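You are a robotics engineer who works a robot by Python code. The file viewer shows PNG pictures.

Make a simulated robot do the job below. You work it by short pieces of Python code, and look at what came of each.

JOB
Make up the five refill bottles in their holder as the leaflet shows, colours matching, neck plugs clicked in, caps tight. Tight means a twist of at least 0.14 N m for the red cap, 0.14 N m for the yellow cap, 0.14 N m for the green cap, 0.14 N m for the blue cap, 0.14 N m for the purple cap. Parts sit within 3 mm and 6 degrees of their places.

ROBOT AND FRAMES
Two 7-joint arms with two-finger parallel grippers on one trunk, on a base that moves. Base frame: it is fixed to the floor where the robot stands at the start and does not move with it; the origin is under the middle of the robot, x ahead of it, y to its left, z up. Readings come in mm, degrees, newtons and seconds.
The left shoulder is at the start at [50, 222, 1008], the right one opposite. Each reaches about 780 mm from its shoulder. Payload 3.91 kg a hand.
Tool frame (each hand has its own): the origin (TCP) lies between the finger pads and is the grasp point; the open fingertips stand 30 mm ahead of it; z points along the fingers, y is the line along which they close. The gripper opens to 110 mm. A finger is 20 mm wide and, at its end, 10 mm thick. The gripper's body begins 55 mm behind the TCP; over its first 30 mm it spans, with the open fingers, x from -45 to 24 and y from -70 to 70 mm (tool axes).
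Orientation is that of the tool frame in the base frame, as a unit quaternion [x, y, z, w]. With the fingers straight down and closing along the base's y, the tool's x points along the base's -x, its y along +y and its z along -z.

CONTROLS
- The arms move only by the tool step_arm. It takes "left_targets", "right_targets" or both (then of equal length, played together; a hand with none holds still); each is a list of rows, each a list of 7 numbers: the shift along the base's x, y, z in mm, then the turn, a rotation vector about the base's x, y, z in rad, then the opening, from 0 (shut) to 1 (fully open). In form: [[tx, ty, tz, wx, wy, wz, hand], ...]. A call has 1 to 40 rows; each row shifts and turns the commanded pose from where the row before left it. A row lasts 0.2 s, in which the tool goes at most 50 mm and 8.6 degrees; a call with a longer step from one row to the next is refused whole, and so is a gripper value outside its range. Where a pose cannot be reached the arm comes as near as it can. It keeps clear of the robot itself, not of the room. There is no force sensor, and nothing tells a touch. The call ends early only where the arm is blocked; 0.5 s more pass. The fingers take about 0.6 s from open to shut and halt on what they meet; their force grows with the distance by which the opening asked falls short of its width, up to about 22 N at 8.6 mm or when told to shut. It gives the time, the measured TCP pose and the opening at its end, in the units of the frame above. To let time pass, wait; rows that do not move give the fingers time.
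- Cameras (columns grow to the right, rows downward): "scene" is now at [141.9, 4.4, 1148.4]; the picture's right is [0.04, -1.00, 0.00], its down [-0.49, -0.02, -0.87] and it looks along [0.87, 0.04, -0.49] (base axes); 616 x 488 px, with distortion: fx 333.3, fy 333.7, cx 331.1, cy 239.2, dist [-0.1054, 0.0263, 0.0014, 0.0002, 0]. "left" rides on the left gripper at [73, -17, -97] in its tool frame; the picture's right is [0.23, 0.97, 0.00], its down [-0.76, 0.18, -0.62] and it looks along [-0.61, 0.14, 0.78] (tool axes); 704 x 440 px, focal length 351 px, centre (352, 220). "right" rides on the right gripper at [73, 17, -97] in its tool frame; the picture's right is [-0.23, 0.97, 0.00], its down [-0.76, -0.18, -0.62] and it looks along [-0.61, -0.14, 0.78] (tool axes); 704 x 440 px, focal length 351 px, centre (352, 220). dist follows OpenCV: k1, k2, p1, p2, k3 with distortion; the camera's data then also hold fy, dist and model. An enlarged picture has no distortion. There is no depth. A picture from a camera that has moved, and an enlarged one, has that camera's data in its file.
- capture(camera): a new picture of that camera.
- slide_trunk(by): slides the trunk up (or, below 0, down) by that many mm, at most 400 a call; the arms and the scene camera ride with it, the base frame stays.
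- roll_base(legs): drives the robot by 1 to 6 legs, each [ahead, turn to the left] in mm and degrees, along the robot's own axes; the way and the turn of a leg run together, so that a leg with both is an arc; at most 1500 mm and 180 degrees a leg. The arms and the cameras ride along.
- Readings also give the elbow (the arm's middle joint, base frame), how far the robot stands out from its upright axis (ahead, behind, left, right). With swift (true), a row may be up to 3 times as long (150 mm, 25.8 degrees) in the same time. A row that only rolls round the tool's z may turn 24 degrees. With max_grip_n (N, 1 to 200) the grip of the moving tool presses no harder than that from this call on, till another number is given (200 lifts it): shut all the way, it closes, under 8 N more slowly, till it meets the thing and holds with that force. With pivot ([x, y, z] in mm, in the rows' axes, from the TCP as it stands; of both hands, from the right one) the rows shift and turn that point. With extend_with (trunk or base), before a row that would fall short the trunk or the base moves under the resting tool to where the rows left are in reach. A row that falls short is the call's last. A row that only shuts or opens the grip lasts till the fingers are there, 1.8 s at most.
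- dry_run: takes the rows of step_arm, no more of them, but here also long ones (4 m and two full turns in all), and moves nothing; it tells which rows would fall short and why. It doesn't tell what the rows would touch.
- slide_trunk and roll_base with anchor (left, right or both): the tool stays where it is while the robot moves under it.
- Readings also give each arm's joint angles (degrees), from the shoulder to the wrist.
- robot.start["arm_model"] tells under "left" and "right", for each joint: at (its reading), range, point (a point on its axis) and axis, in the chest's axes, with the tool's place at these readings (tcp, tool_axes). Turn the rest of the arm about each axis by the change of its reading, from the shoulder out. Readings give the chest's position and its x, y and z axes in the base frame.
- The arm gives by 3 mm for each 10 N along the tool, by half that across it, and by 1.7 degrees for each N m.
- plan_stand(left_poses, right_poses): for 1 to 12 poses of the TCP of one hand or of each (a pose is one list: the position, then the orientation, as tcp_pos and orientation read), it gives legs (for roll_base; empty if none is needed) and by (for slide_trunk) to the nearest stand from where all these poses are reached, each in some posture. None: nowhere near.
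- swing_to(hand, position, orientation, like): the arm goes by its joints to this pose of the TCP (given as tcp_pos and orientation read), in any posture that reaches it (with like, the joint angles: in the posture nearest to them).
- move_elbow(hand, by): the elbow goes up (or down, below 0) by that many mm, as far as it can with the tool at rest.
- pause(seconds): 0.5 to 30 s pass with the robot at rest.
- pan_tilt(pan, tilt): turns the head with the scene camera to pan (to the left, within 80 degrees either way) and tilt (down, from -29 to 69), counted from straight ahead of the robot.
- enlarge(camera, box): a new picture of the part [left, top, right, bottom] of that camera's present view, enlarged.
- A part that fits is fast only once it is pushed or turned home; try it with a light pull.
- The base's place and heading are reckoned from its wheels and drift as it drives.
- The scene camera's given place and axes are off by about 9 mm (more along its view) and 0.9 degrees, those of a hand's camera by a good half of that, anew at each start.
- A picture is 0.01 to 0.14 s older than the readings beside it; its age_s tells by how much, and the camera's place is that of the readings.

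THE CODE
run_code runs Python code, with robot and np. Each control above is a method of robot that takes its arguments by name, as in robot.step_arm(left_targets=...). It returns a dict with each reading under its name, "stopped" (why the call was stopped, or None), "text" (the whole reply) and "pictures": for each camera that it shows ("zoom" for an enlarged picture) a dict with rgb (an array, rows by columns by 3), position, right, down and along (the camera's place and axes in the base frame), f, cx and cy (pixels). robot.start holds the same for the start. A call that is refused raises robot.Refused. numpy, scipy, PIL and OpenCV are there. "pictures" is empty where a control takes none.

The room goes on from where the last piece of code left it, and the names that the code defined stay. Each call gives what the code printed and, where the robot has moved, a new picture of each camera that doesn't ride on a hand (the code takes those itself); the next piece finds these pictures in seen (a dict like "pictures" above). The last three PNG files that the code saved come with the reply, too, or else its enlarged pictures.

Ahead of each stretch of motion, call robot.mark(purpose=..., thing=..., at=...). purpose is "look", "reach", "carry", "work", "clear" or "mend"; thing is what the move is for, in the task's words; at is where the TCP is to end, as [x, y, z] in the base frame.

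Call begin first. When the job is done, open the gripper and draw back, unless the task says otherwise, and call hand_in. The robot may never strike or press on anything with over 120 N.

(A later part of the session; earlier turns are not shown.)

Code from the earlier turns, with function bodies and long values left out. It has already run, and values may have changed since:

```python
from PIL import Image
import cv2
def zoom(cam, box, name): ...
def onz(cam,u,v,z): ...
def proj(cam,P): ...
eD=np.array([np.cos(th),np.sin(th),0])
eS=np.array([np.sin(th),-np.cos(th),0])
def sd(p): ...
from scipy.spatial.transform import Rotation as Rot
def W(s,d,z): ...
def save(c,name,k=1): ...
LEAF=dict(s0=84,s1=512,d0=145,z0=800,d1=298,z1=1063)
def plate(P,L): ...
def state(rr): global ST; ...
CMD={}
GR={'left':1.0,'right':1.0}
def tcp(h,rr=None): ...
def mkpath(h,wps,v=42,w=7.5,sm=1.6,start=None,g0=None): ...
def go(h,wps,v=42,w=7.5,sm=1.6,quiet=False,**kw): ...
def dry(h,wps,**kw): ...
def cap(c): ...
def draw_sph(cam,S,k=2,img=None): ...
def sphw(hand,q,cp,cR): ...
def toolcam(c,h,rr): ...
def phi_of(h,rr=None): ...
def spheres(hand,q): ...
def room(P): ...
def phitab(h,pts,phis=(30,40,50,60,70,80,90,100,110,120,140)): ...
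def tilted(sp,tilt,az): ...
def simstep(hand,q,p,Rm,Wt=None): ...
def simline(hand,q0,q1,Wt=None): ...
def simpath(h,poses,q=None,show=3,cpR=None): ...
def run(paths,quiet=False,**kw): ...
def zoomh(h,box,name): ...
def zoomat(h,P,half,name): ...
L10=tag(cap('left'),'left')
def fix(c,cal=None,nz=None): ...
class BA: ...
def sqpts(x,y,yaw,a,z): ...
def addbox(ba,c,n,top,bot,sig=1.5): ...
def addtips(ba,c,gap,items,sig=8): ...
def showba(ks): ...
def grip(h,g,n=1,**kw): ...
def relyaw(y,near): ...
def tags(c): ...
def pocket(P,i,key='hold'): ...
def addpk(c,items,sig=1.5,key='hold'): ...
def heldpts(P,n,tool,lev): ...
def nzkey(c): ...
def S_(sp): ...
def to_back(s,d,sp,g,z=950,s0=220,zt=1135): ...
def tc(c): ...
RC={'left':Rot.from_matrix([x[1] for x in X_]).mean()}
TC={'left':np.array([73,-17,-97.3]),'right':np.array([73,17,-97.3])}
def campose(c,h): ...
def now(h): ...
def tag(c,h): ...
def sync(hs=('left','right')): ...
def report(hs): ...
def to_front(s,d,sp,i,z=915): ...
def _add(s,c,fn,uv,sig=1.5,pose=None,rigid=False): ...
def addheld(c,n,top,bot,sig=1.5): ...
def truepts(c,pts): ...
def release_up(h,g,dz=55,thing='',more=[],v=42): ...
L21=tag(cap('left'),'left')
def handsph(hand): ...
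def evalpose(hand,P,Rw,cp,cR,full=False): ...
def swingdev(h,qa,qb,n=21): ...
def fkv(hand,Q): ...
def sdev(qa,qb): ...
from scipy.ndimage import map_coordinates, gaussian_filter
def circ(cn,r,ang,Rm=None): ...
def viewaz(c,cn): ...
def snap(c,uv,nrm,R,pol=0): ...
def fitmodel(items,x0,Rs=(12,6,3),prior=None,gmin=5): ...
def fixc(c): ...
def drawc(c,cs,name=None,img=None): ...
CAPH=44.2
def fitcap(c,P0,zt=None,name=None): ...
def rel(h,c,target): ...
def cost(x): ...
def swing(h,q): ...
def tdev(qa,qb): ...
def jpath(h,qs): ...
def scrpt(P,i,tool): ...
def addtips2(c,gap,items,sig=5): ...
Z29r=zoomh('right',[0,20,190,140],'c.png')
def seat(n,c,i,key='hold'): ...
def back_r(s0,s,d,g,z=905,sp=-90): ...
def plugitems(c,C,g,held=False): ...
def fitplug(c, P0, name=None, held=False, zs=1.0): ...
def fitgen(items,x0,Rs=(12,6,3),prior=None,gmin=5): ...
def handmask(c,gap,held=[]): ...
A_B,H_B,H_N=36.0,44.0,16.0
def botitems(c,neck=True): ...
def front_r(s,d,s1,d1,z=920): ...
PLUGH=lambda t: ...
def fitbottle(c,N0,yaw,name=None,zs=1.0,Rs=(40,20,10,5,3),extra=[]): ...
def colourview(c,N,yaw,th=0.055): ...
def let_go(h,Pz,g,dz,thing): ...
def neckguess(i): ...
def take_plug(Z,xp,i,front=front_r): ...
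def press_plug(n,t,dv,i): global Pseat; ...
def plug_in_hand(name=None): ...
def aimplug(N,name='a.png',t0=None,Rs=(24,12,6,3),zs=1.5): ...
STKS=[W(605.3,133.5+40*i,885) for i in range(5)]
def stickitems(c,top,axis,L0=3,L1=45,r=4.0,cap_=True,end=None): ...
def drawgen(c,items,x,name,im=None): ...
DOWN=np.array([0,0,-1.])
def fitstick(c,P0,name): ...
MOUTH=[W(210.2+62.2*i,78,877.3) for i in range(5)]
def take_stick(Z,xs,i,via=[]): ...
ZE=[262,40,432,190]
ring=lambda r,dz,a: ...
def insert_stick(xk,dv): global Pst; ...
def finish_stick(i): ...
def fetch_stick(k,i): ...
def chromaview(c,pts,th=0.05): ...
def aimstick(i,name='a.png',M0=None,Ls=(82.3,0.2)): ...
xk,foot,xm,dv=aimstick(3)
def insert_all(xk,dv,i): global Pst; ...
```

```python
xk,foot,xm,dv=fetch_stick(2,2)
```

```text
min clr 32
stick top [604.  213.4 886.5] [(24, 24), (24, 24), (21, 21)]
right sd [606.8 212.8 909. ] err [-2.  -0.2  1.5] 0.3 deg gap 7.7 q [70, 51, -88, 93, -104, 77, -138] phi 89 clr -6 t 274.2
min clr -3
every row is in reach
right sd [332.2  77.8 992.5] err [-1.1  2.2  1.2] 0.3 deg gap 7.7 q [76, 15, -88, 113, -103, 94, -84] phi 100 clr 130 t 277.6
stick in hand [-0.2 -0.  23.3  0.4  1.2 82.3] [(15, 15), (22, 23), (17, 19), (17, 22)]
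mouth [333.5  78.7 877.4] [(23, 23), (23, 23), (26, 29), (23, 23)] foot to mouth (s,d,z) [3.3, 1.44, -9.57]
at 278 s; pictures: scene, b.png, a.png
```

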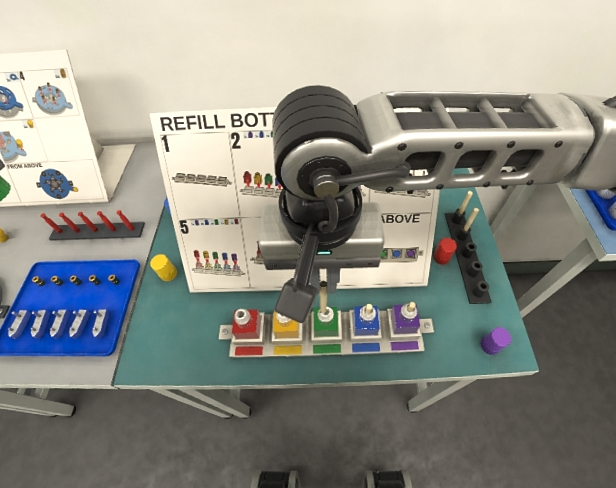

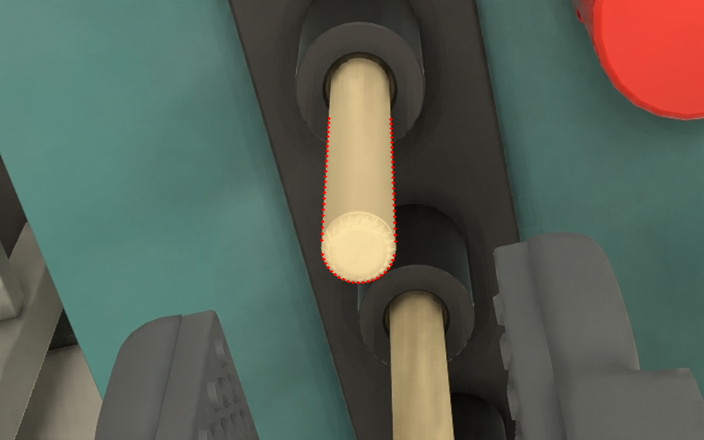

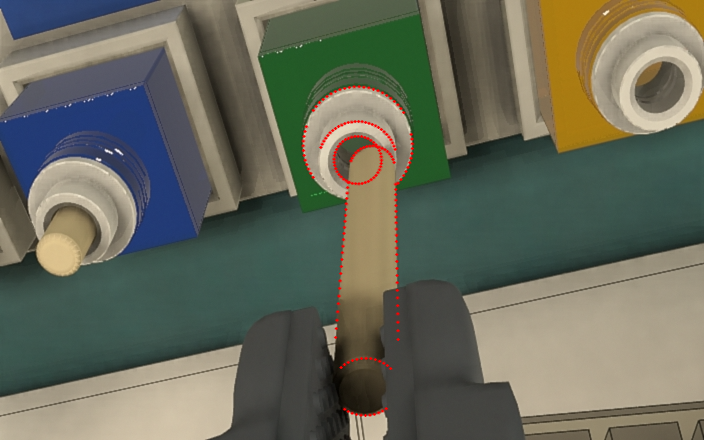

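```python
def insert_all(xk,dv,i):
    global Pst
    assert np.linalg.norm(dv[:2])<7 and -18<dv[2]<-3
    p,R=CMD['right']; a=np.array([np.tan(np.radians(xk[3])),np.tan(np.radians(xk[4])),1]); a/=np.linalg.norm(a); ft=xk[:3]+a*xk[5]
    dR=Rot.from_rotvec(np.cross(R.apply(a),DOWN)); R1=dR*R
    P0=p+dv+R.apply(ft)-R1.apply(ft); depth=min(68.2,xk[2]+xk[5]-32.3-1.2); Pst=P0-[0,0,depth]
    robot.mark(purpose="carry", thing="stick", at=list(Pst))
    go('right',[(P0+[0,0,4],R1,None,7),(P0-[0,0,6],None,None,5),(P0-[0,0,16],None,None,8)],sm=1.0,quiet=True)
    e=(now('right')[0]+tcp('right')[0])/2-CMD['right'][0]; zz=zoomh('right',ZE,'c.png'); print('err',e)
    zm=handmask(zz,ST['right_finger_gap']+1.5); az=viewaz(fixc(zz),xm); ring=lambda r,dz,a:(zm,lambda x:(circ(x[:3]-[0,0,dz],r,az+a),circ(x[:3]-[0,0,dz],r,az+a+1)))
    p,R=zz['tool']; M=p+R.apply(ft-a*16)
    x2,q2=fitgen([ring(11.5,9,np.r_[np.arange(70,130,5.),np.arange(230,290,5.)]),ring(11.5,11.4,np.arange(-55,56,5.)),ring(8,0,np.arange(-70,71,5.))],M,Rs=(10,5,2),prior=[3,3,3]); print('mouth vs expected',x2-M,q2)
    assert e[2]<4 and np.linalg.norm((x2-M)[:2])<2.5
    return finish_stick(i)
xo=insert_all(xk,dv,2)
import shutil; shutil.copy('a.png','c.png')
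xk,foot,xm,dv=fetch_stick(3,1)
```

```text
err [-0.3 -1.7  0.9]
mouth vs expected [0.1 0.5 1.6] [(24, 24), (23, 23), (28, 29)]
right sd [335.2  79.1 915.6] err [0.3 0.6 2. ] 0.2 deg gap 7.7 q [69, 14, -96, 108, -113, 87, -86] phi 99 clr 90 t 280.2
mouth [334.9  79.3 877.6] stick stands out 13.9 [(23, 24), (16, 24), (21, 21), (24, 24), (23, 23), (27, 29)]
min clr 14
stick top [604.8 252.1 885.1] [(24, 24), (24, 24), (21, 21)]
right sd [606.5 256.2 908.6] err [ 0.8 -0.6  0.9] 0.2 deg gap 7.5 q [72, 44, -90, 80, -101, 76, -144] phi 88 clr -6 t 286.8
min clr -3
every row is in reach
right sd [273.2  77.4 991.2] err [-0.3 -1.  -0.1] 0.3 deg gap 7.5 q [78, 3, -91, 103, -102, 91, -82] phi 97 clr 130 t 290.5
stick in hand [ 3.3  0.  22.  -0.1  0.9 82.3] [(17, 17), (21, 23), (19, 19), (18, 24)]
mouth [272.8  75.1 877.3] [(10, 20), (23, 23), (18, 20), (16, 18)] foot to mouth (s,d,z) [0.76, 1.4, -9.58]
at 291 s; pictures: scene, c.png, b.png, a.png
```

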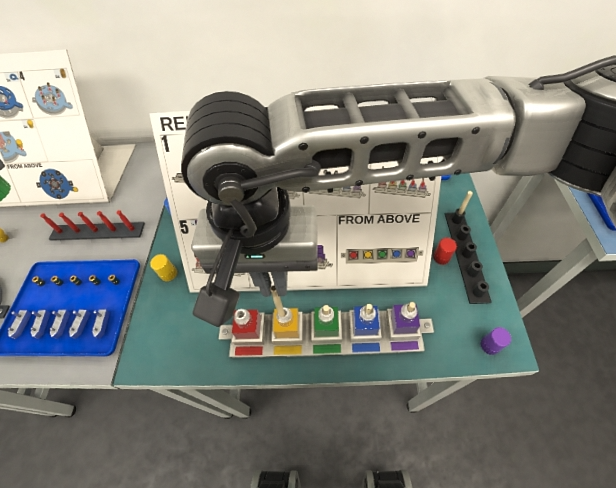

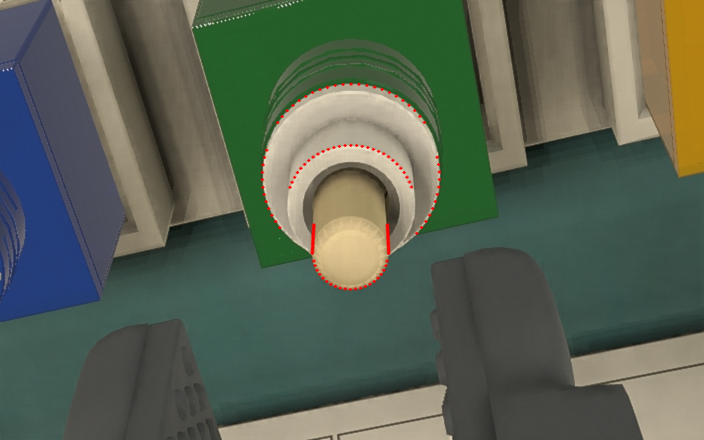

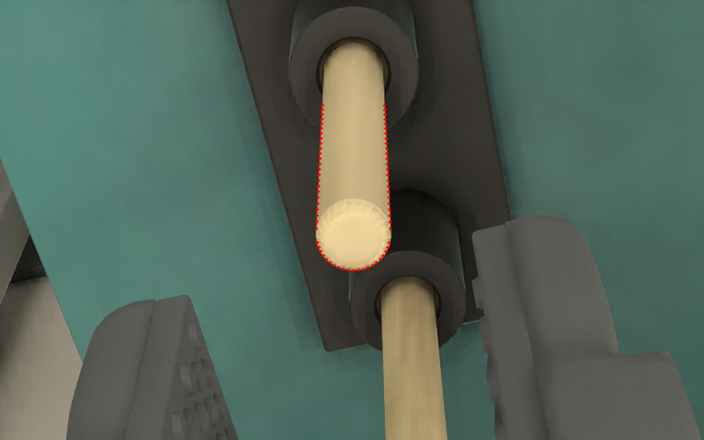

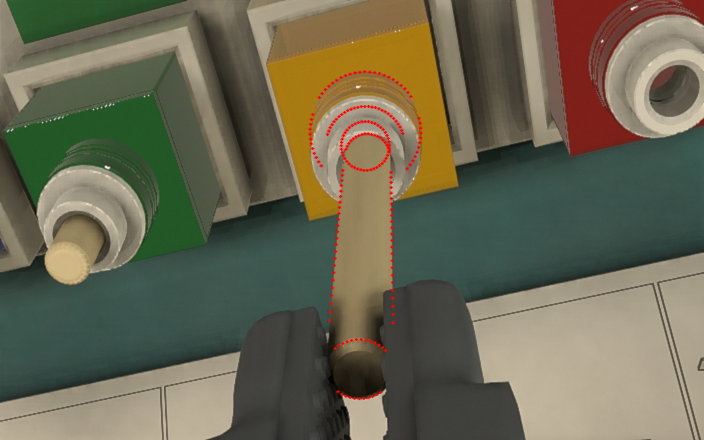

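```python
def whiteview(c):
    o={k:v for k,v in c.items() if k not in('_s','_f')}; o['rgb']=np.repeat(c['rgb'].min(2)[...,None],3,2).astype(float); return o
def fitmouth(zm,M0,rng=(-4,-2,0,2,4)):
    zw=whiteview(zm); az=viewaz(fixc(zm),M0)
    ring=lambda c,r,dz,a:(c,lambda x:(circ(x[:3]-[0,0,dz],r,az+a),circ(x[:3]-[0,0,dz],r,az+a+1)))
    itp=[ring(zw,11.5,9,np.r_[np.arange(70,130,5.),np.arange(230,290,5.)]),ring(zw,11.5,11.4,np.arange(-55,56,5.)),ring(zm,8,0,np.arange(-70,71,5.)),ring(zm,4.85,.9,np.arange(0,360,8.))]
    best=None
    for a_ in rng:
      for b_ in rng:
        x,q=fitgen(itp[:2],M0+[a_,b_,0],Rs=(7,4,2),prior=[3,3,0.4],gmin=30); sc=sum(a for a,b in q)
        if best is None or sc>best[0]: best=(sc,x,q)
    x,q=fitgen(itp,best[1],Rs=(3,2),prior=[3,3,0.6]); return x,q,itp
import inspect
_aim=aimstick
def aimstick(i,name='a.png',Ls=(82.3,0.2)):
    x,foot,xm,dv=_aim(i,None,None,Ls)
    z=tag(robot.enlarge(camera='right',box=ZE)['pictures']['zoom'],'right'); p,R=z['tool']; handmask(z,ST['right_finger_gap']+1.5)
    top=p+R.apply(x[:3]); pts=np.vstack([circ(c_,5.2,np.arange(0,360,20.)) for c_ in (top,foot)]); cv2.fillConvexPoly(z['mask'],cv2.convexHull(np.int32(proj(fixc(z),pts))),1)
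    xm,q,itp=fitmouth(z,MOUTH[i]); dv=xm-foot; print('-> mouth',sd(xm),q,'foot to mouth (s,d,z)',np.round([dv@eS,dv@eD,dv[2]],2).tolist())
    im=drawc(z,[(foot+[0,0,0.6],4.4),(top,4.4)]); drawgen(z,itp,xm,name,im); return x,foot,xm,dv
xk,foot,xm,dv=aimstick(1)
```

```text
stick in hand [ 3.3  0.  22.  -0.1  0.9 82.3] [(17, 17), (21, 23), (19, 19), (18, 24)]
mouth [272.8  75.1 877.4] [(10, 20), (23, 23), (19, 21), (16, 19)] foot to mouth (s,d,z) [0.75, 1.38, -9.54]
-> mouth [273.9  79.6 877.5] [(24, 24), (23, 23), (13, 18), (0, 0)] foot to mouth (s,d,z) [1.78, 5.83, -9.41]
at 291 s; pictures: a.png
```

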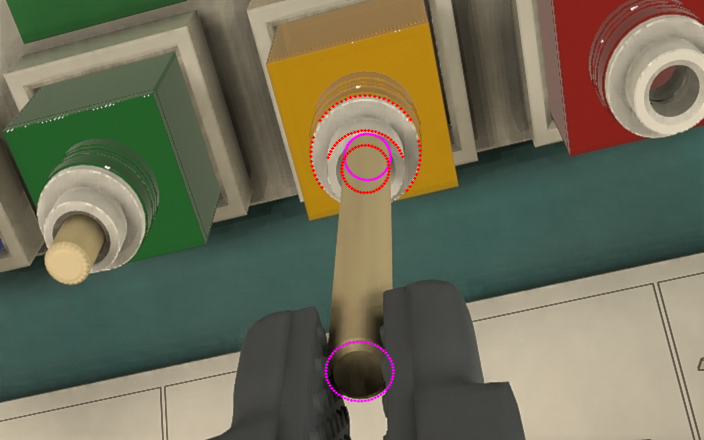

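```python
P=CMD['right'][0]+dv+[0,0,6.5]
robot.mark(purpose="carry", thing="stick", at=list(P)); go('right',[(P,None,None,9)],sm=1.0,quiet=True)
xk,foot,xm,dv=aimstick(1,'c.png')
assert np.linalg.norm(dv[:2])<2.5
xo=insert_all(xk,dv,1)
shutil.copy('a.png','c.png')
xk,foot,xm,dv=fetch_stick(4,0)
```

```text
stick in hand [ 3.3  0.  22.  -0.1  0.8 82.3] [(16, 17), (23, 23), (16, 19), (17, 24)]
mouth [273.8  79.1 878.5] [(24, 24), (23, 23), (27, 29), (18, 19)] foot to mouth (s,d,z) [0.28, 0.58, -5.63]
-> mouth [273.8  79.1 878.6] [(24, 24), (23, 23), (26, 29), (17, 17)] foot to mouth (s,d,z) [0.3, 0.55, -5.52]
err [-0.7 -0.4 -1.3]
mouth vs expected [-0.1 -0.9  1.4] [(24, 24), (23, 23), (26, 29)]
right sd [273.   82.5 913.3] err [-1.8 -0.8 -1.4] 0.1 deg gap 7.5 q [72, 2, -99, 96, -109, 84, -85] phi 97 clr 86 t 294.0
mouth [273.7  78.2 877.1] stick stands out 14.6 [(24, 24), (15, 24), (21, 21), (24, 24), (23, 23), (24, 29)]
min clr 11
stick top [604.5 292.9 885. ] [(24, 24), (24, 24), (21, 21)]
right sd [604.6 293.5 907.6] err [-0.7 -1.  -0.6] 0.1 deg gap 7.8 q [76, 37, -94, 68, -96, 74, -150] phi 85 clr -7 t 300.7
min clr -2
every row is in reach
right sd [211.3  78.5 990.1] err [ 0.9 -0.9 -1.2] 0.2 deg gap 7.8 q [81, -9, -94, 90, -99, 88, -83] phi 94 clr 130 t 304.9
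stick in hand [-1.  -0.1 23.4  1.3 -0.3 82.3] [(15, 15), (22, 22), (19, 19), (18, 21)]
mouth [211.4  78.7 877.5] [(24, 24), (23, 23), (26, 29), (19, 19)] foot to mouth (s,d,z) [-0.3, 1.29, -6.94]
-> mouth [211.4  78.7 877.5] [(24, 24), (23, 23), (26, 29), (18, 18)] foot to mouth (s,d,z) [-0.3, 1.29, -6.95]
at 305 s; pictures: scene, c.png, b.png, a.png
```

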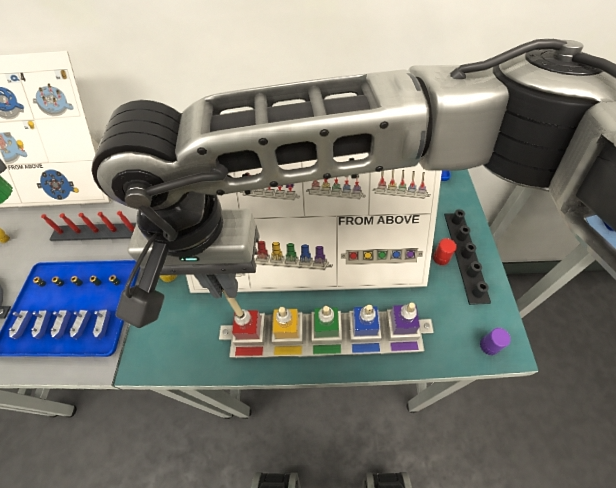

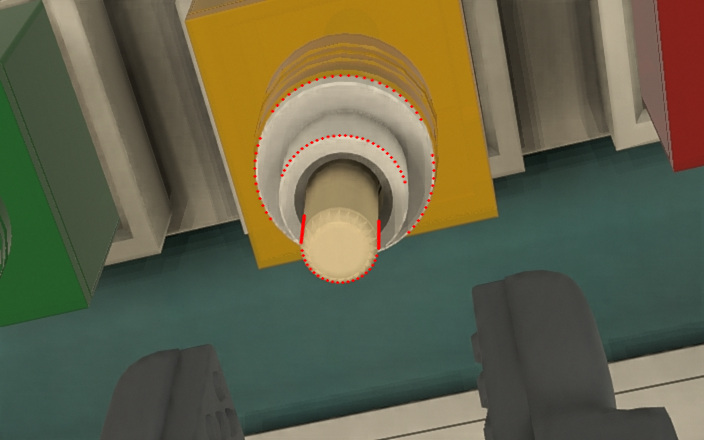

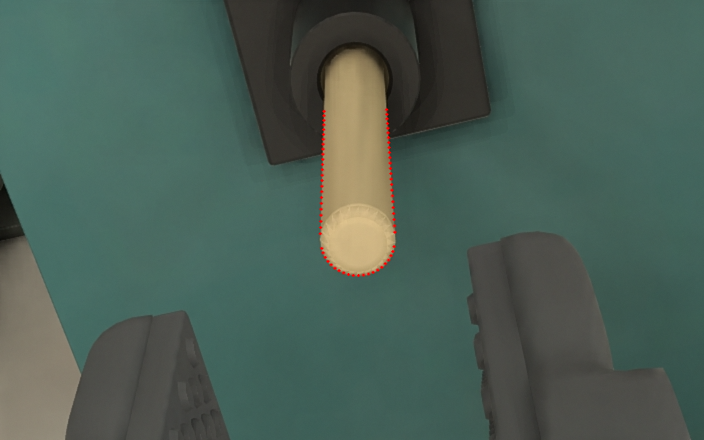

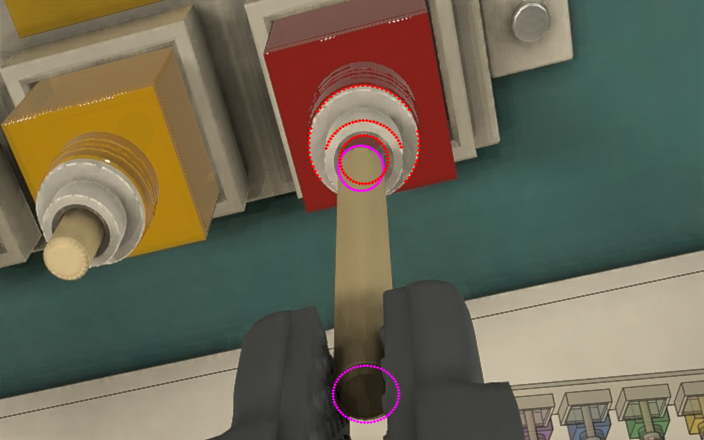

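```python
xo=insert_all(xk,dv,0)
def boxpts(x,y,z,st=7):
    g=np.stack(np.meshgrid(*[np.linspace(a,b,max(2,int((b-a)/st)+1)) for a,b in (x,y,z)],indexing='ij'),-1).reshape(-1,3)
    e=np.zeros(len(g),bool)
    for k,(a,b) in enumerate((x,y,z)): e|=(g[:,k]==a)|(g[:,k]==b)
    return g[e]
def handpts(h,g):
    sg=-1 if h=='left' else 1; L=[]
    for s_ in (-1,1):
        L+=[boxpts((-10,10),sorted((s_*g/2,s_*(g/2+10))),(5,32)),boxpts((-11,11),sorted((s_*g/2,s_*(g/2+16))),(-55,5))]
    L+=[boxpts((-45,24),(-60,60),(-85,-55)),boxpts((-45,28),(-62,62),(-118,-85))]
    L+=[circ([0,0,z],42,np.arange(0,360,12.)) for z in np.arange(-235,-115,10)]
    Rc=RC[h].as_matrix(); L+=[TC[h]+boxpts((-23,23),(-23,23),(-27,0))@Rc.T, np.linspace([35,0,-140],[80,sg*19,-115],8)+[0,0,-8]]
    return np.vstack(L)
def leaned(sp,tau): return S_(sp)*Rot.from_euler('y',tau,degrees=True)
def hclear(h,P,R,g=42): return min(plate(P+R.apply(HPTS[h,g]),LEAF).min(),999)-2
HPTS={(h,g):handpts(h,g) for h in ('left','right') for g in (42,)}
rc=onz(fixc(Z29r),*proj(fixc(Z29r),W(552,205,846))[0],846); xr=fitcap(Z29r,W(553,207,846),name='b.png')
xy=onz(fix(tag(L21,'left')),628,238,846); print('ycap',sd(xy))
print('bcap',sd(onz(fix(tag(L10,'left')),653,121,846)))
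for h,c_ in (('right',sd(xr)),('left',sd(xy)),('left',np.array([35,326,846]))):
    print(h,c_,'rows: tilt about tool y; cols: spin'); sps=list(range(-180,180,15)); print('    ',' '.join('%4d'%s_ for s_ in sps))
    for tau in (-25,-15,-8,0,8,15,25):
        o=[]
        for sp in sps:
            R=leaned(sp,tau); P=W(c_[0],c_[1],832)-R.apply([0,0,21]); o.append('%4d'%hclear(h,P,R))
        print('%4d'%tau,' '.join(o))
```

```text
err [-0.8 -0.2 -0.2]
mouth vs expected [ 0.1 -0.2 -0.3] [(24, 24), (23, 23), (28, 29)]
right sd [209.7  75.2 914. ] err [-1.8  0.  -2.1] 0.3 deg gap 7.8 q [74, -10, -102, 86, -107, 80, -83] phi 94 clr 94 t 307.5
mouth [210.2  78.  877.2] stick stands out 13.0 [(21, 24), (17, 24), (21, 21), (15, 24), (23, 23), (25, 29)]
cap top [555.3 210.7 844.1] [(43, 43), (23, 35)]
ycap [ 45.8 193.7 846. ]
bcap [ 36.7 331.7 846. ]
right [555.3 210.7 844.1] rows: tilt about tool y; cols: spin
     -180 -165 -150 -135 -120 -105  -90  -75  -60  -45  -30  -15    0   15   30   45   60   75   90  105  120  135  150  165
 -25   -1   -1   -1   -1   -1   -1   -1   -1   -1   -1   -1   -1   -1    2    5    8   14   20   24   23   16    8   -1   -1
 -15   -1   -1   -1   -1   -1   -1   -1   -1   -1   -1   -1   -1   -1   -1    0    5   10   12   11    8    1   -1   -1   -1
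  -8   -1   -1   -1   -1   -1   -1   -1   -1   -1   -1   -1   -1   -1   -1   -1   -1    1    1    1   -1   -1   -1   -1   -1
   0   -1   -1   -1   -1   -1   -1   -1   -1   -1   -1   -1   -1   -1   -1   -1   -1   -1   -1   -1   -1   -1   -1   -1   -1
   8   -1   -1    1   -1   -1   -1   -1   -1    1   -1   -1   -1   -1   -1   -1   -1   -1   -1   -1   -1   -1   -1   -1   -1
  15   -1    1    3   -1   -1   -1   -1    0   12    4   -1   -1   -1   -1   -1   -1   -1   -1   -1   -1   -1   -1   -1   -1
  25   -1    2    5    6    7    5    0   -1    6   12   14    3   -1   -1   -1   -1   -1   -1   -1   -1   -1   -1   -1   -1
left [ 45.8 193.7 846. ] rows: tilt about tool y; cols: spin
     -180 -165 -150 -135 -120 -105  -90  -75  -60  -45  -30  -15    0   15   30   45   60   75   90  105  120  135  150  165
 -25   -1   -1    0    6   19   31   35   27   22   21   15   13   11    0   -1   -1   -1   -1   -1   -1   -1   -1   -1   -1
 -15   -1   -1   -1   -1    4   16   25   28   23   19   13    9   -1    0   -1   -1   -1   -1   -1   -1   -1   -1   -1   -1
  -8   -1   -1   -1   -1   -1    6   14   18   18   14    7    0   -1   -1    0   -1   -1   -1   -1   -1   -1    0    3   -1
   0   -1   -1   -1   -1   -1   -1    3    7    6    2   -1   -1   -1   -1   -1    0    0    5   -1   -1   -1   -1    5    4
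   8    4   -1   -1    0   -1   -1   -1   -1   -1   -1   -1   -1   -1   -1    0    0    8   13    0   -1   -1   -1   10   11
  15   11    0   -1   -1   -1   -1   -1   -1   -1   -1   -1   -1   -1   -1   -1    6   21   14    0    0    2    1   13   12
  25   11    7   -1   -1   -1   -1   -1   -1   -1   -1   -1   -1    0   -1    8   24   23   14   16   24   22   21   15   13
left [ 35 326 846] rows: tilt about tool y; cols: spin
     -180 -165 -150 -135 -120 -105  -90  -75  -60  -45  -30  -15    0   15   30   45   60   75   90  105  120  135  150  165
 -25   76   88   97   99   91   77   64   53   42   31   25   17    3   -1   -1   -1   -1   -1   -1    6   26   34   47   62
 -15   53   66   72   76   76   63   49   38   28   29   27   16   15   -1   -1   -1   -1   -1   -1    0   10   24   30   40
  -8   38   44   48   51   53   50   35   25   27   30   27   18   15   -1   -1   -1   -1    0   -1    0    8   16   24   27
   0   22   22   22   22   22   22   18   22   22   22   22   22   14   -1   -1    3   18   22   22   22   22   22   22   17
   8   12   10    2   -1   -1    0   -1    0    8   16   24   31   13    2    4    8   24   36   47   38   30   30   27   16
  15    3    4   -1    0   -1   -1   -1    0   10   24   37   30   13   13   15   14   27   40   50   51   38   30   27   16
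  25   -1    0   -1   -1   -1   -1   -1    6   30   41   37   27   25   32   35   34   38   46   56   64   52   39   26   17
at 309 s; pictures: scene, c.png, a.png, b.png
```

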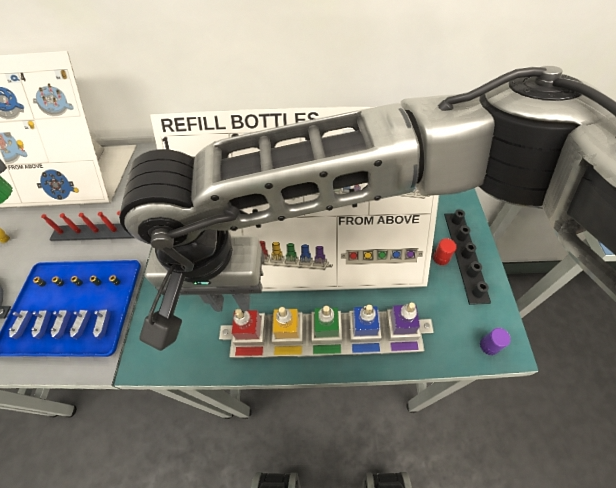

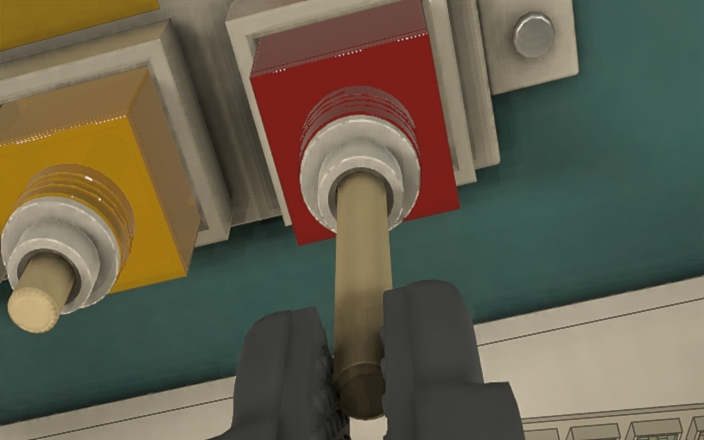

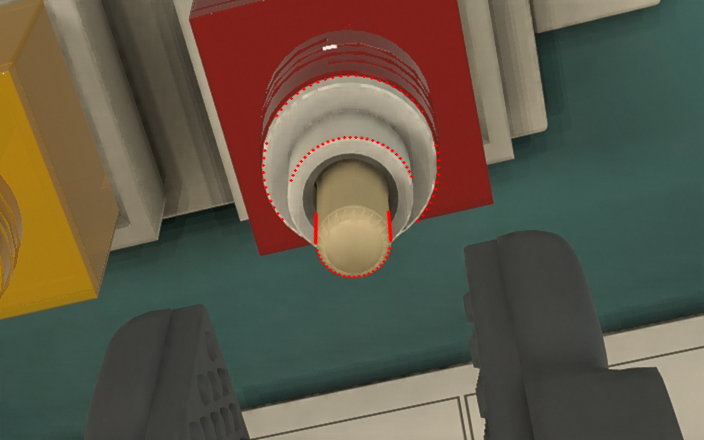

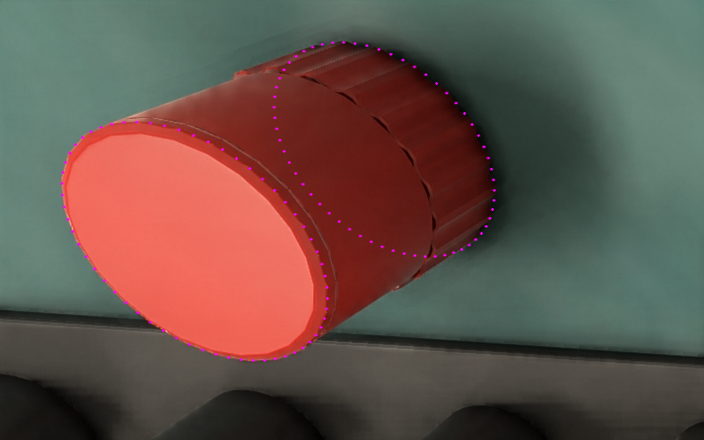

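```python
PC=W(600,39,845.5); P=PC+[0,0,95]
wps=[(W(300,75,975),S_(0),0.3),(W(560,50,975),S_(25),0.42),(P,S_(32),0.44)]
simpath('right',mkpath('right',wps+[(PC+[0,0,10],None,None)]),show=4); print(dry('right',wps))
robot.mark(purpose="reach", thing="purple cap", at=list(P))
go('right',wps)
Z50=zoomat('right',PC-[0,0,15],55,'a.png'); xc=fitcap(Z50,PC,name='a.png')
Z50s=tags(zoom('scene',[215,270,440,370],'b.png'))
```

```text
[334.  72. 975.] [  81.   14.  -98.  113. -102.   85.  -85.] e 0.0 clr 126 phi 91
[493.  56. 975.] [  85.   48. -103.  133. -104.   80. -114.] e 0.1 clr 132 phi 86
[600.  39. 902.] [  78.   69. -113.  131. -117.   68. -146.] e 0.0 clr 70 phi 77
[600.  39. 856.] [  72.   65. -115.  124. -123.   62. -144.] e 0.0 clr 51 phi 74
min clr 51
every row is in reach
right sd [602.3  38.3 938.2] err [ 0.2 -2.4 -2.3] 0.3 deg gap 48.3 q [81, 73, -108, 135, -112, 73, -148] phi 80 clr 84 t 312.5
cap top [601.9  40.7 842.3] [(43, 43), (24, 35)]
at 313 s; pictures: scene, a.png, b.png
```

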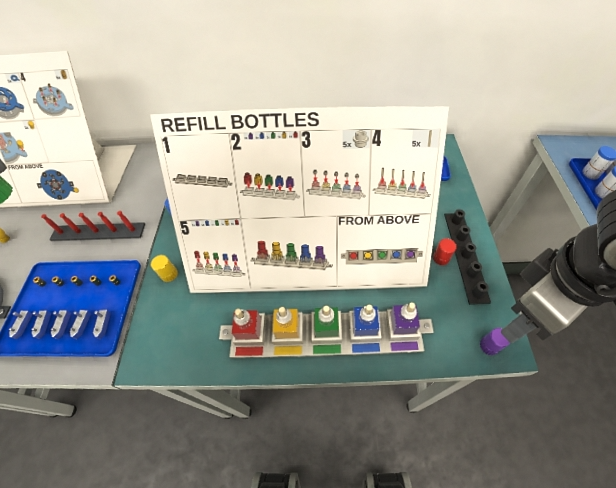

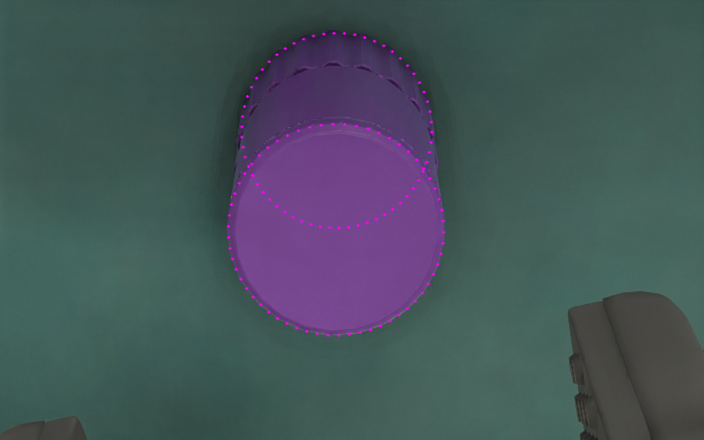

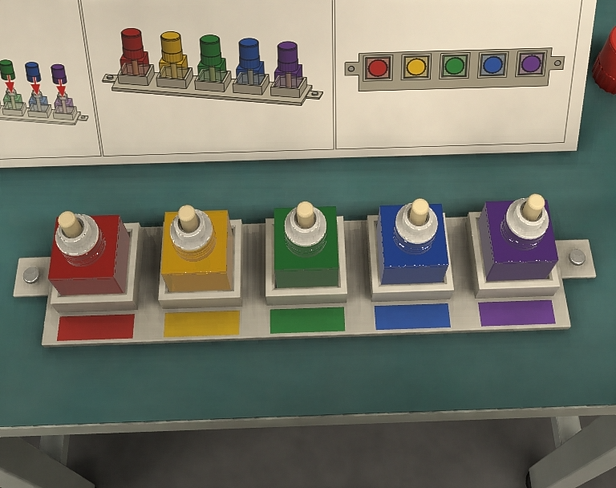

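```python
P=rel('right',Z50,xc+[0,0,9.5]); robot.mark(purpose="reach", thing="purple cap", at=list(P))
go('right',[(P,None,0.42)],v=28,quiet=True); grip('right',0)
assert 27<ST['right_finger_gap']<32
NK=[np.r_[W(*a,865.3),21.8] for a in ((210.5,78.3),(273.3,78.8),(334.6,79.2),(397.1,79.2),(459.3,79.2))]
Q=NK[4][:3]+[0,0,86]
wps=[(P+[0,0,50],None,None,30),(W(560,50,955),S_(42),None),(Q+[0,0,5],S_(62),None),(Q,None,None,20)]
q=simpath('right',mkpath('right',wps+[(Q-[0,0,48],None,None)]),show=0); print(q); print(dry('right',wps))
robot.mark(purpose="carry", thing="purple cap", at=list(Q)); go('right',wps)
Z51=zoomh('right',[227,40,487,240],'a.png')
```

```text
right sd [601.1  40.6 856. ] err [-0.2 -1.6  1.9] 0.2 deg gap 29.6 q [70, 66, -112, 124, -123, 62, -146] phi 75 clr 51 t 314.5
min clr 55
[  76.5   37.8 -107.3  120.2 -112.8   74.1 -156.5]
every row is in reach
right sd [462.1  80.7 950.6] err [ 2.4 -2.  -0.7] 0.3 deg gap 29.6 q [84, 40, -105, 125, -105, 78, -156] phi 85 clr 107 t 316.5
at 317 s; pictures: scene, a.png
```

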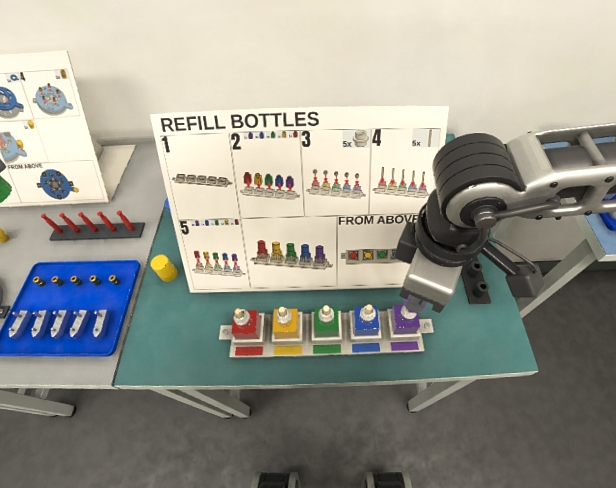

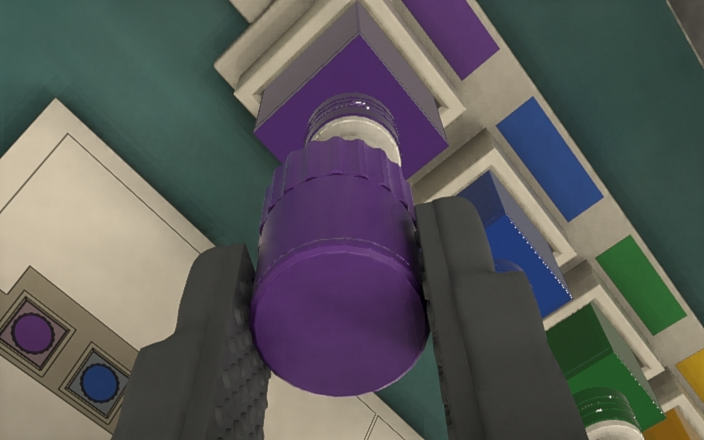

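```python
def mbox(h,b): return b if h=='right' else [704-b[2],b[1]+5,704-b[0],b[3]+5]
def enl(h,b): return tag(robot.enlarge(camera=h,box=[int(v) for v in b])['pictures']['zoom'],h)
def cap_in_hand(h,name=None,tau=0,t0=(0,0,10)):
    """centre of the top face's outer edge in tool axes, lean about tool y"""
    c0=tag(cap(h),h); p,R=c0['tool']; Rt=Rot.from_euler('y',-tau,degrees=True)
    uv=proj(fixc(c0),p+R.apply(np.array(t0)+Rt.apply([0,0,14])))[0]
    z=enl(h,[uv[0]-104,uv[1]-70,uv[0]+104,uv[1]+70]); p,R=z['tool']; handmask(z,ST[h+'_finger_gap']+2)
    def fr(x): return (R*Rot.from_euler('y',-tau+x[3],degrees=True)).as_matrix()
    ring=lambda r,dz,a:(z,lambda x:(circ(p+R.apply(x[:3])+fr(x)[:,2]*dz,r,a,fr(x)),circ(p+R.apply(x[:3])+fr(x)[:,2]*dz,r,a+1,fr(x))))
    it=[ring(15,0,np.arange(105,256,4.)),ring(15.45,CAPH-0.7,np.arange(-60,61,3.))]
    def side(sg):
        def fn(x):
            a=fr(x)[:,2]; c_=p+R.apply(x[:3]); n=np.cross(a,c_-fixc(z)['position']); n/=np.linalg.norm(n); v=np.cross(n,a); v*=np.sign(v@(fixc(z)['position']-c_))
            D=abs((fixc(z)['position']-c_)@v); Pp=c_+a*np.linspace(2,25,14)[:,None]+sg*n*15*np.sqrt(1-(15/D)**2)+v*15*15/D; return Pp,Pp+a
        return (z,fn)
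    best=None
    for x_ in (-2,0,2):
        for z_ in (-2,0,2):
            x,q=fitgen(it,[t0[0]+x_,t0[1],t0[2]+z_,0],Rs=(12,6,3),prior=[5,0.5,3,0.25]); sc=sum(a for a,b in q)
            if best is None or sc>best[0]: best=(sc,x,q)
    _,x,q=best; print('cap in hand',np.round(x,2).tolist(),q)
    if name: drawgen(z,it,x,name)
    return x
def neck_under(h,i,tc_,name=None,tau=0):
    c0=tag(cap(h),h); uv=proj(fixc(c0),NK[i][:3]-[0,0,16])[0]
    z=enl(h,[uv[0]-80,max(0,uv[1]-58),uv[0]+80,max(0,uv[1]-58)+110]); p,R=z['tool']; handmask(z,ST[h+'_finger_gap'])
    a=(R*Rot.from_euler('y',-tau+tc_[3],degrees=True)).apply([0,0,1]); top=p+R.apply(tc_[:3]); foot=top+a*(CAPH-0.7)
    pts=np.vstack([circ(c_,16.8,np.arange(0,360,15.)) for c_ in (top,foot)]); cv2.fillConvexPoly(z['mask'],cv2.convexHull(np.int32(proj(fixc(z),pts))),1)
    zb=dict(z); mb=z['mask'].copy(); pts=np.vstack([circ(NK[i][:3]+[0,0,h_],14,np.arange(0,360,20.)) for h_ in (0,12)]); cv2.fillConvexPoly(mb,cv2.convexHull(np.int32(proj(fixc(z),pts))),1); zb['mask']=mb
    cvw=colourview(zb,NK[i][:3],21.8); best=None
    for a_ in (-2.5,0,2.5):
        for b_ in (-2.5,0,2.5):
            x,q=fitgen(botitems(cvw),NK[i]+[a_,b_,0,0],Rs=(14,7,3),prior=[9,9,0.3,1.5],gmin=25); sc=sum(a for a,b in q)
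            if best is None or sc>best[0]: best=(sc,x,q)
    x=best[1]; az=viewaz(fixc(z),x[:3]); an=az+np.arange(-60,61,5.); zw=whiteview(z)
    ring=lambda c,r,dz:(c,lambda x:(circ(x[:3]-[0,0,dz],r,an),circ(x[:3]-[0,0,dz],r,an+1)))
    it=botitems(zb)+[ring(z,12,H_N),ring(zw,11.5,-0.6)]
    x,q=fitgen(it,x,Rs=(2.5,1.5),prior=[9,9,0.5,1.5]); dv=x[:3]-foot
    print('neck',sd(x[:3]),'yaw %.1f'%(x[3]-21.8),q,'cap rim to neck top (s,d,z)',np.round([dv@eS,dv@eD,dv[2]],2).tolist())
    if name: drawgen(z,it,x,name)
    return x,dv
tcp_=cap_in_hand('right','a.png'); nk,dv=neck_under('right',4,tcp_,'b.png')
```

```text
cap in hand [0.42, 0.2, 11.46, 0.03] [(31, 31), (22, 41)]
neck [459.3  79.2 864.4] yaw 0.0 [(6, 6), (24, 24), (24, 24), (8, 8), (25, 25), (22, 22)] cap rim to neck top (s,d,z) [-3.41, -1.02, -31.29]
at 317 s; pictures: a.png, b.png
```

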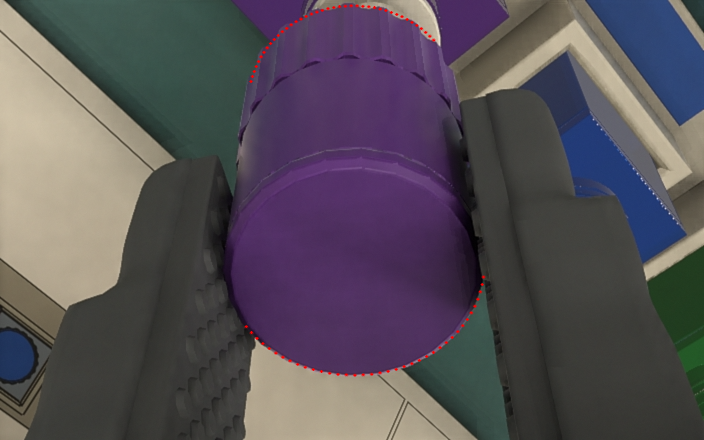

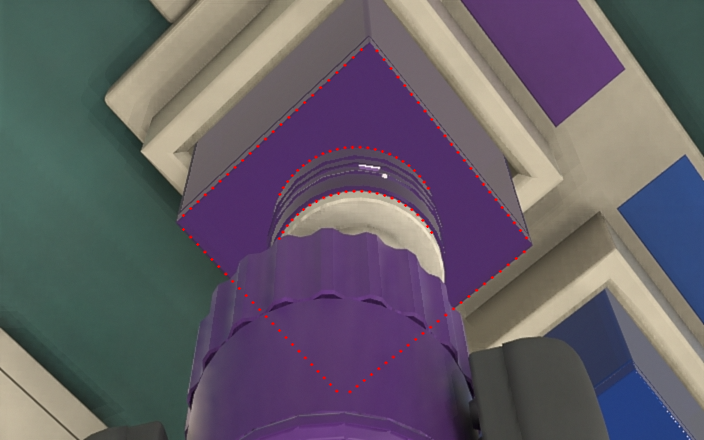

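```python
def about(h,pose,tc_,ang,dz=0,tau=0):
    """turn the pose about the upright through the held cap's centre"""
    p,R=pose; c_=p+R.apply(tc_[:3]); dR=Rot.from_euler('z',ang,degrees=True); return c_+dR.apply(p-c_)+[0,0,dz],dR*R
P=CMD['right'][0]+dv+[0,0,5.5]; P,R1=about('right',(P,CMD['right'][1]),tcp_,9)
robot.mark(purpose="carry", thing="purple cap", at=list(P))
go('right',[(P+[0,0,18],R1,None,10),(P,None,None,10)],sm=1.0)
nk,dv=neck_under('right',4,tcp_,'b.png')
```

```text
right sd [457.5  77.7 924.7] err [ 0.2 -1.8 -0.8] 0.4 deg gap 29.6 q [81, 38, -108, 123, -109, 75, -164] phi 84 clr 96 t 317.7
neck [459.3  79.  864.7] yaw -0.0 [(10, 10), (24, 24), (23, 23), (0, 0), (21, 21), (0, 0)] cap rim to neck top (s,d,z) [1.14, 1.81, -4.98]
at 318 s; pictures: scene, b.png
```

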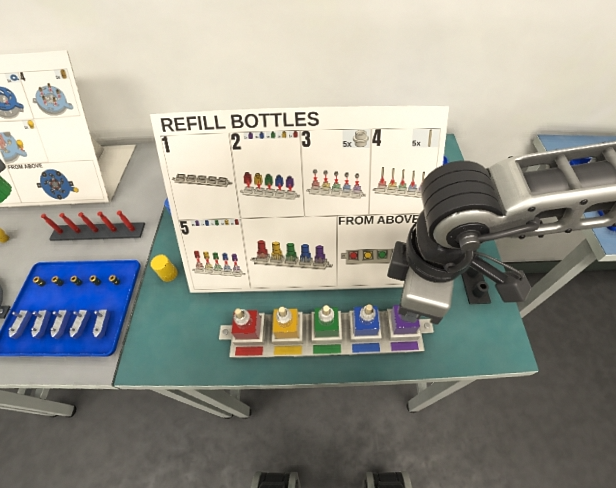

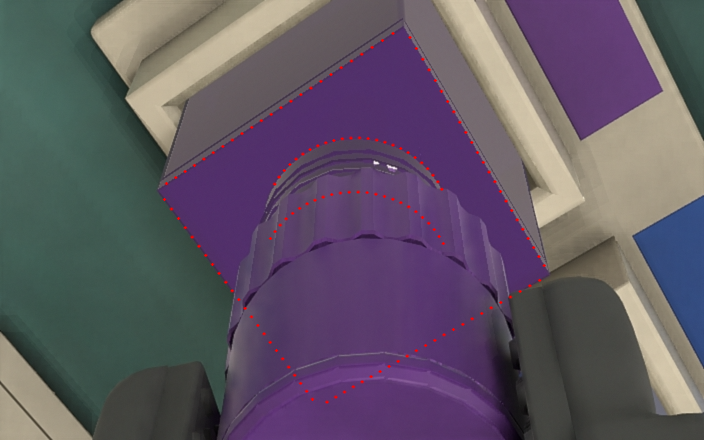

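```python
P0=CMD['right'][0]+dv*[0.9,0.9,1]
robot.mark(purpose="carry", thing="purple cap", at=list(P0-[0,0,12]))
go('right',[(P0+[0,0,4],None,None,4),(P0-[0,0,12],None,None,4)],sm=1.0)
tc2=cap_in_hand('right',None,t0=tcp_[:3]); nk,dv=neck_under('right',4,tc2,'b.png')
```

```text
right sd [456.2  79.7 912.3] err [-0.3  0.5  3.8] 0.2 deg gap 30.0 q [80, 37, -108, 121, -111, 74, -164] phi 84 clr 89 t 319.1
cap in hand [1.32, 0.19, 8.16, 0.01] [(32, 32), (25, 34)]
neck [457.   79.5 863.7] yaw 0.0 [(7, 7), (24, 24), (20, 20), (0, 0), (0, 0), (0, 0)] cap rim to neck top (s,d,z) [-0.62, 0.38, 2.98]
at 319 s; pictures: scene, b.png
```

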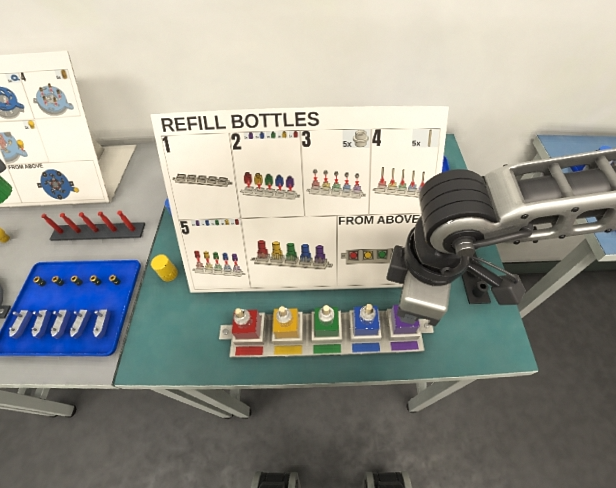

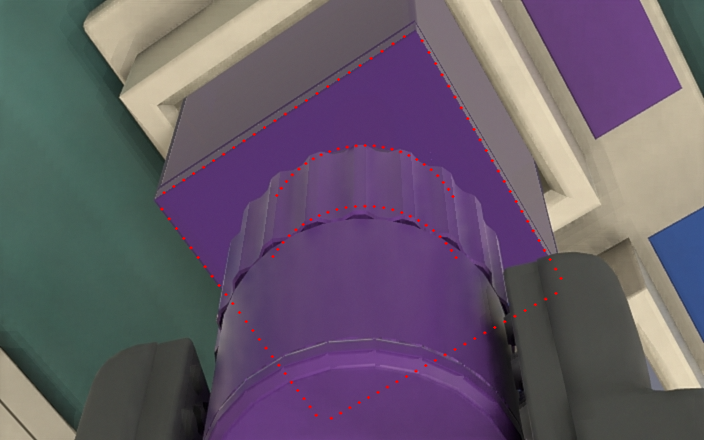

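```python
Z52=zoomh('right',[227,40,487,240],'a.png')
im=np.stack([cv2.cvtColor(Z51['rgb'],cv2.COLOR_RGB2GRAY),cv2.cvtColor(Z52['rgb'],cv2.COLOR_RGB2GRAY),cv2.cvtColor(Z52['rgb'],cv2.COLOR_RGB2GRAY)],-1)
save(np.clip(im[100:420,200:480]*2.2,0,255).astype(np.uint8),'b.png',2.5)
Z52s=zoom('scene',[370,280,450,345],'c.png')
print(now('right')[0]-CMD['right'][0],tcp('right')[0]-CMD['right'][0])
```

```text
[-0.3  0.5  3.8] [-2.1 -2.1  6.5]
at 319 s; pictures: a.png, b.png, c.png
```

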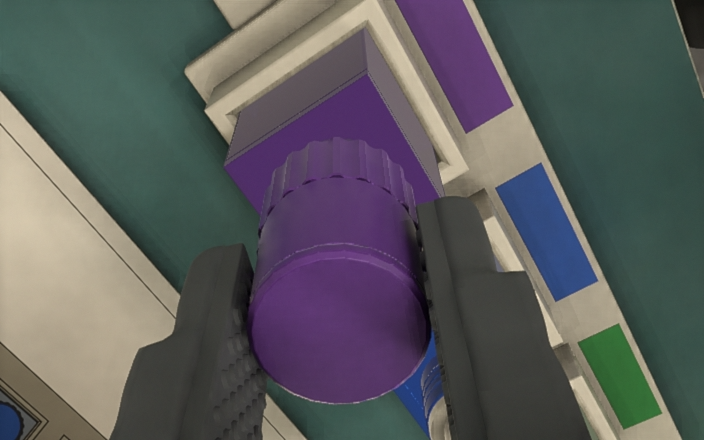

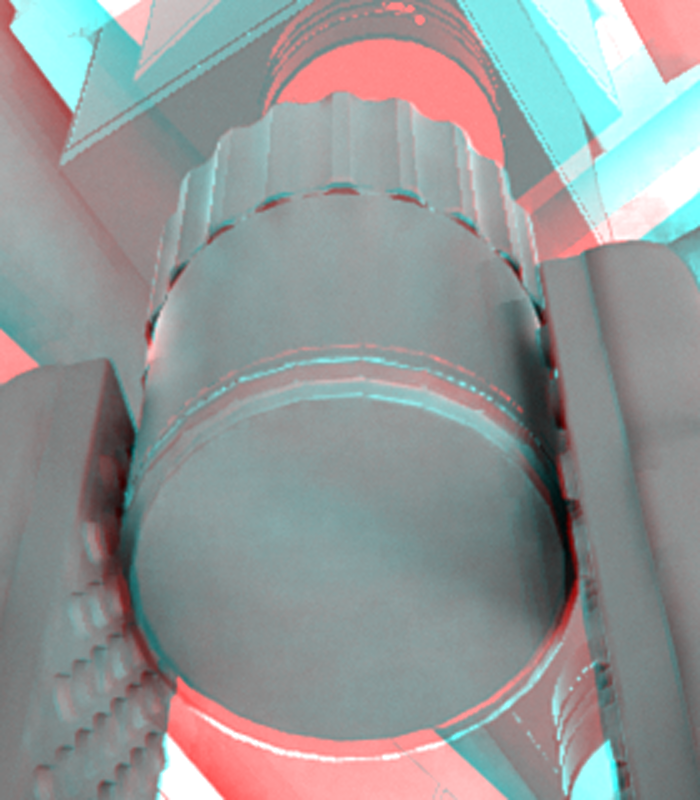

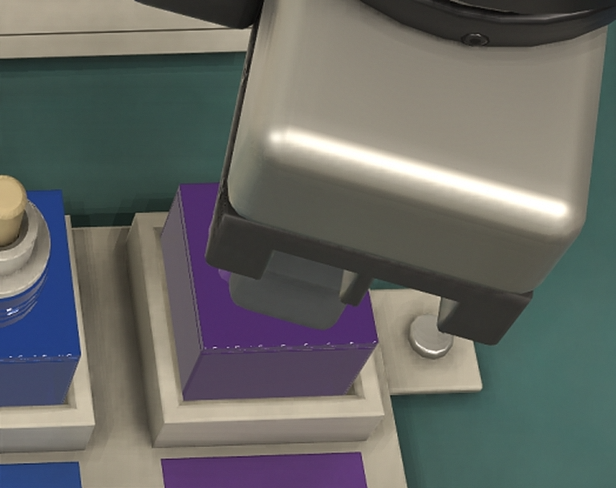

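```python
def screw(h,tc_,ang,dz,step=15.0,lift=0.0,shift=(0,0,0),quiet=False):
    n=int(np.ceil(abs(ang)/step))+1; pose=CMD[h]; w=np.ones(n); w[0]=w[-1]=0.5; f=np.cumsum(w)/w.sum(); out=[]
    for k in range(n):
        e=min(1,(k+1)/2); p,R=about(h,pose,tc_,-ang*f[k],-dz*f[k]+lift*e); out.append((p+np.array(shift)*e,R,GR[h]))
    return run({h:out},quiet=quiet)
robot.mark(purpose="work", thing="purple cap", at=list(CMD['right'][0]))
tcs=np.array([0.6,0.2,10,0])
try: screw('right',tcs,90,0.7,lift=3.5)
except robot.Refused as e: print(e); screw('right',tcs,90,0.7,step=8.3,lift=3.5)
tc2=cap_in_hand('right','a.png',t0=(0.8,0.2,9.5)); nk,dv=neck_under('right',4,tc2,'b.png')
print(tcp('right')[0]-CMD['right'][0])
```

```text
right sd [459.6  79.3 912.4] err [ 0.1 -2.   1. ] 0.4 deg gap 29.6 q [70, 40, -98, 122, -115, 81, -78] phi 92 clr 89 t 320.9
cap in hand [1.66, 0.18, 7.96, 0.0] [(30, 31), (23, 41)]
neck [459.6  79.2 865.2] yaw -0.5 [(0, 0), (7, 7), (24, 24), (19, 19), (0, 0), (0, 0)] cap rim to neck top (s,d,z) [0.56, 1.21, 4.28]
[-2.  -1.8  0.8]
at 321 s; pictures: scene, a.png, b.png
```

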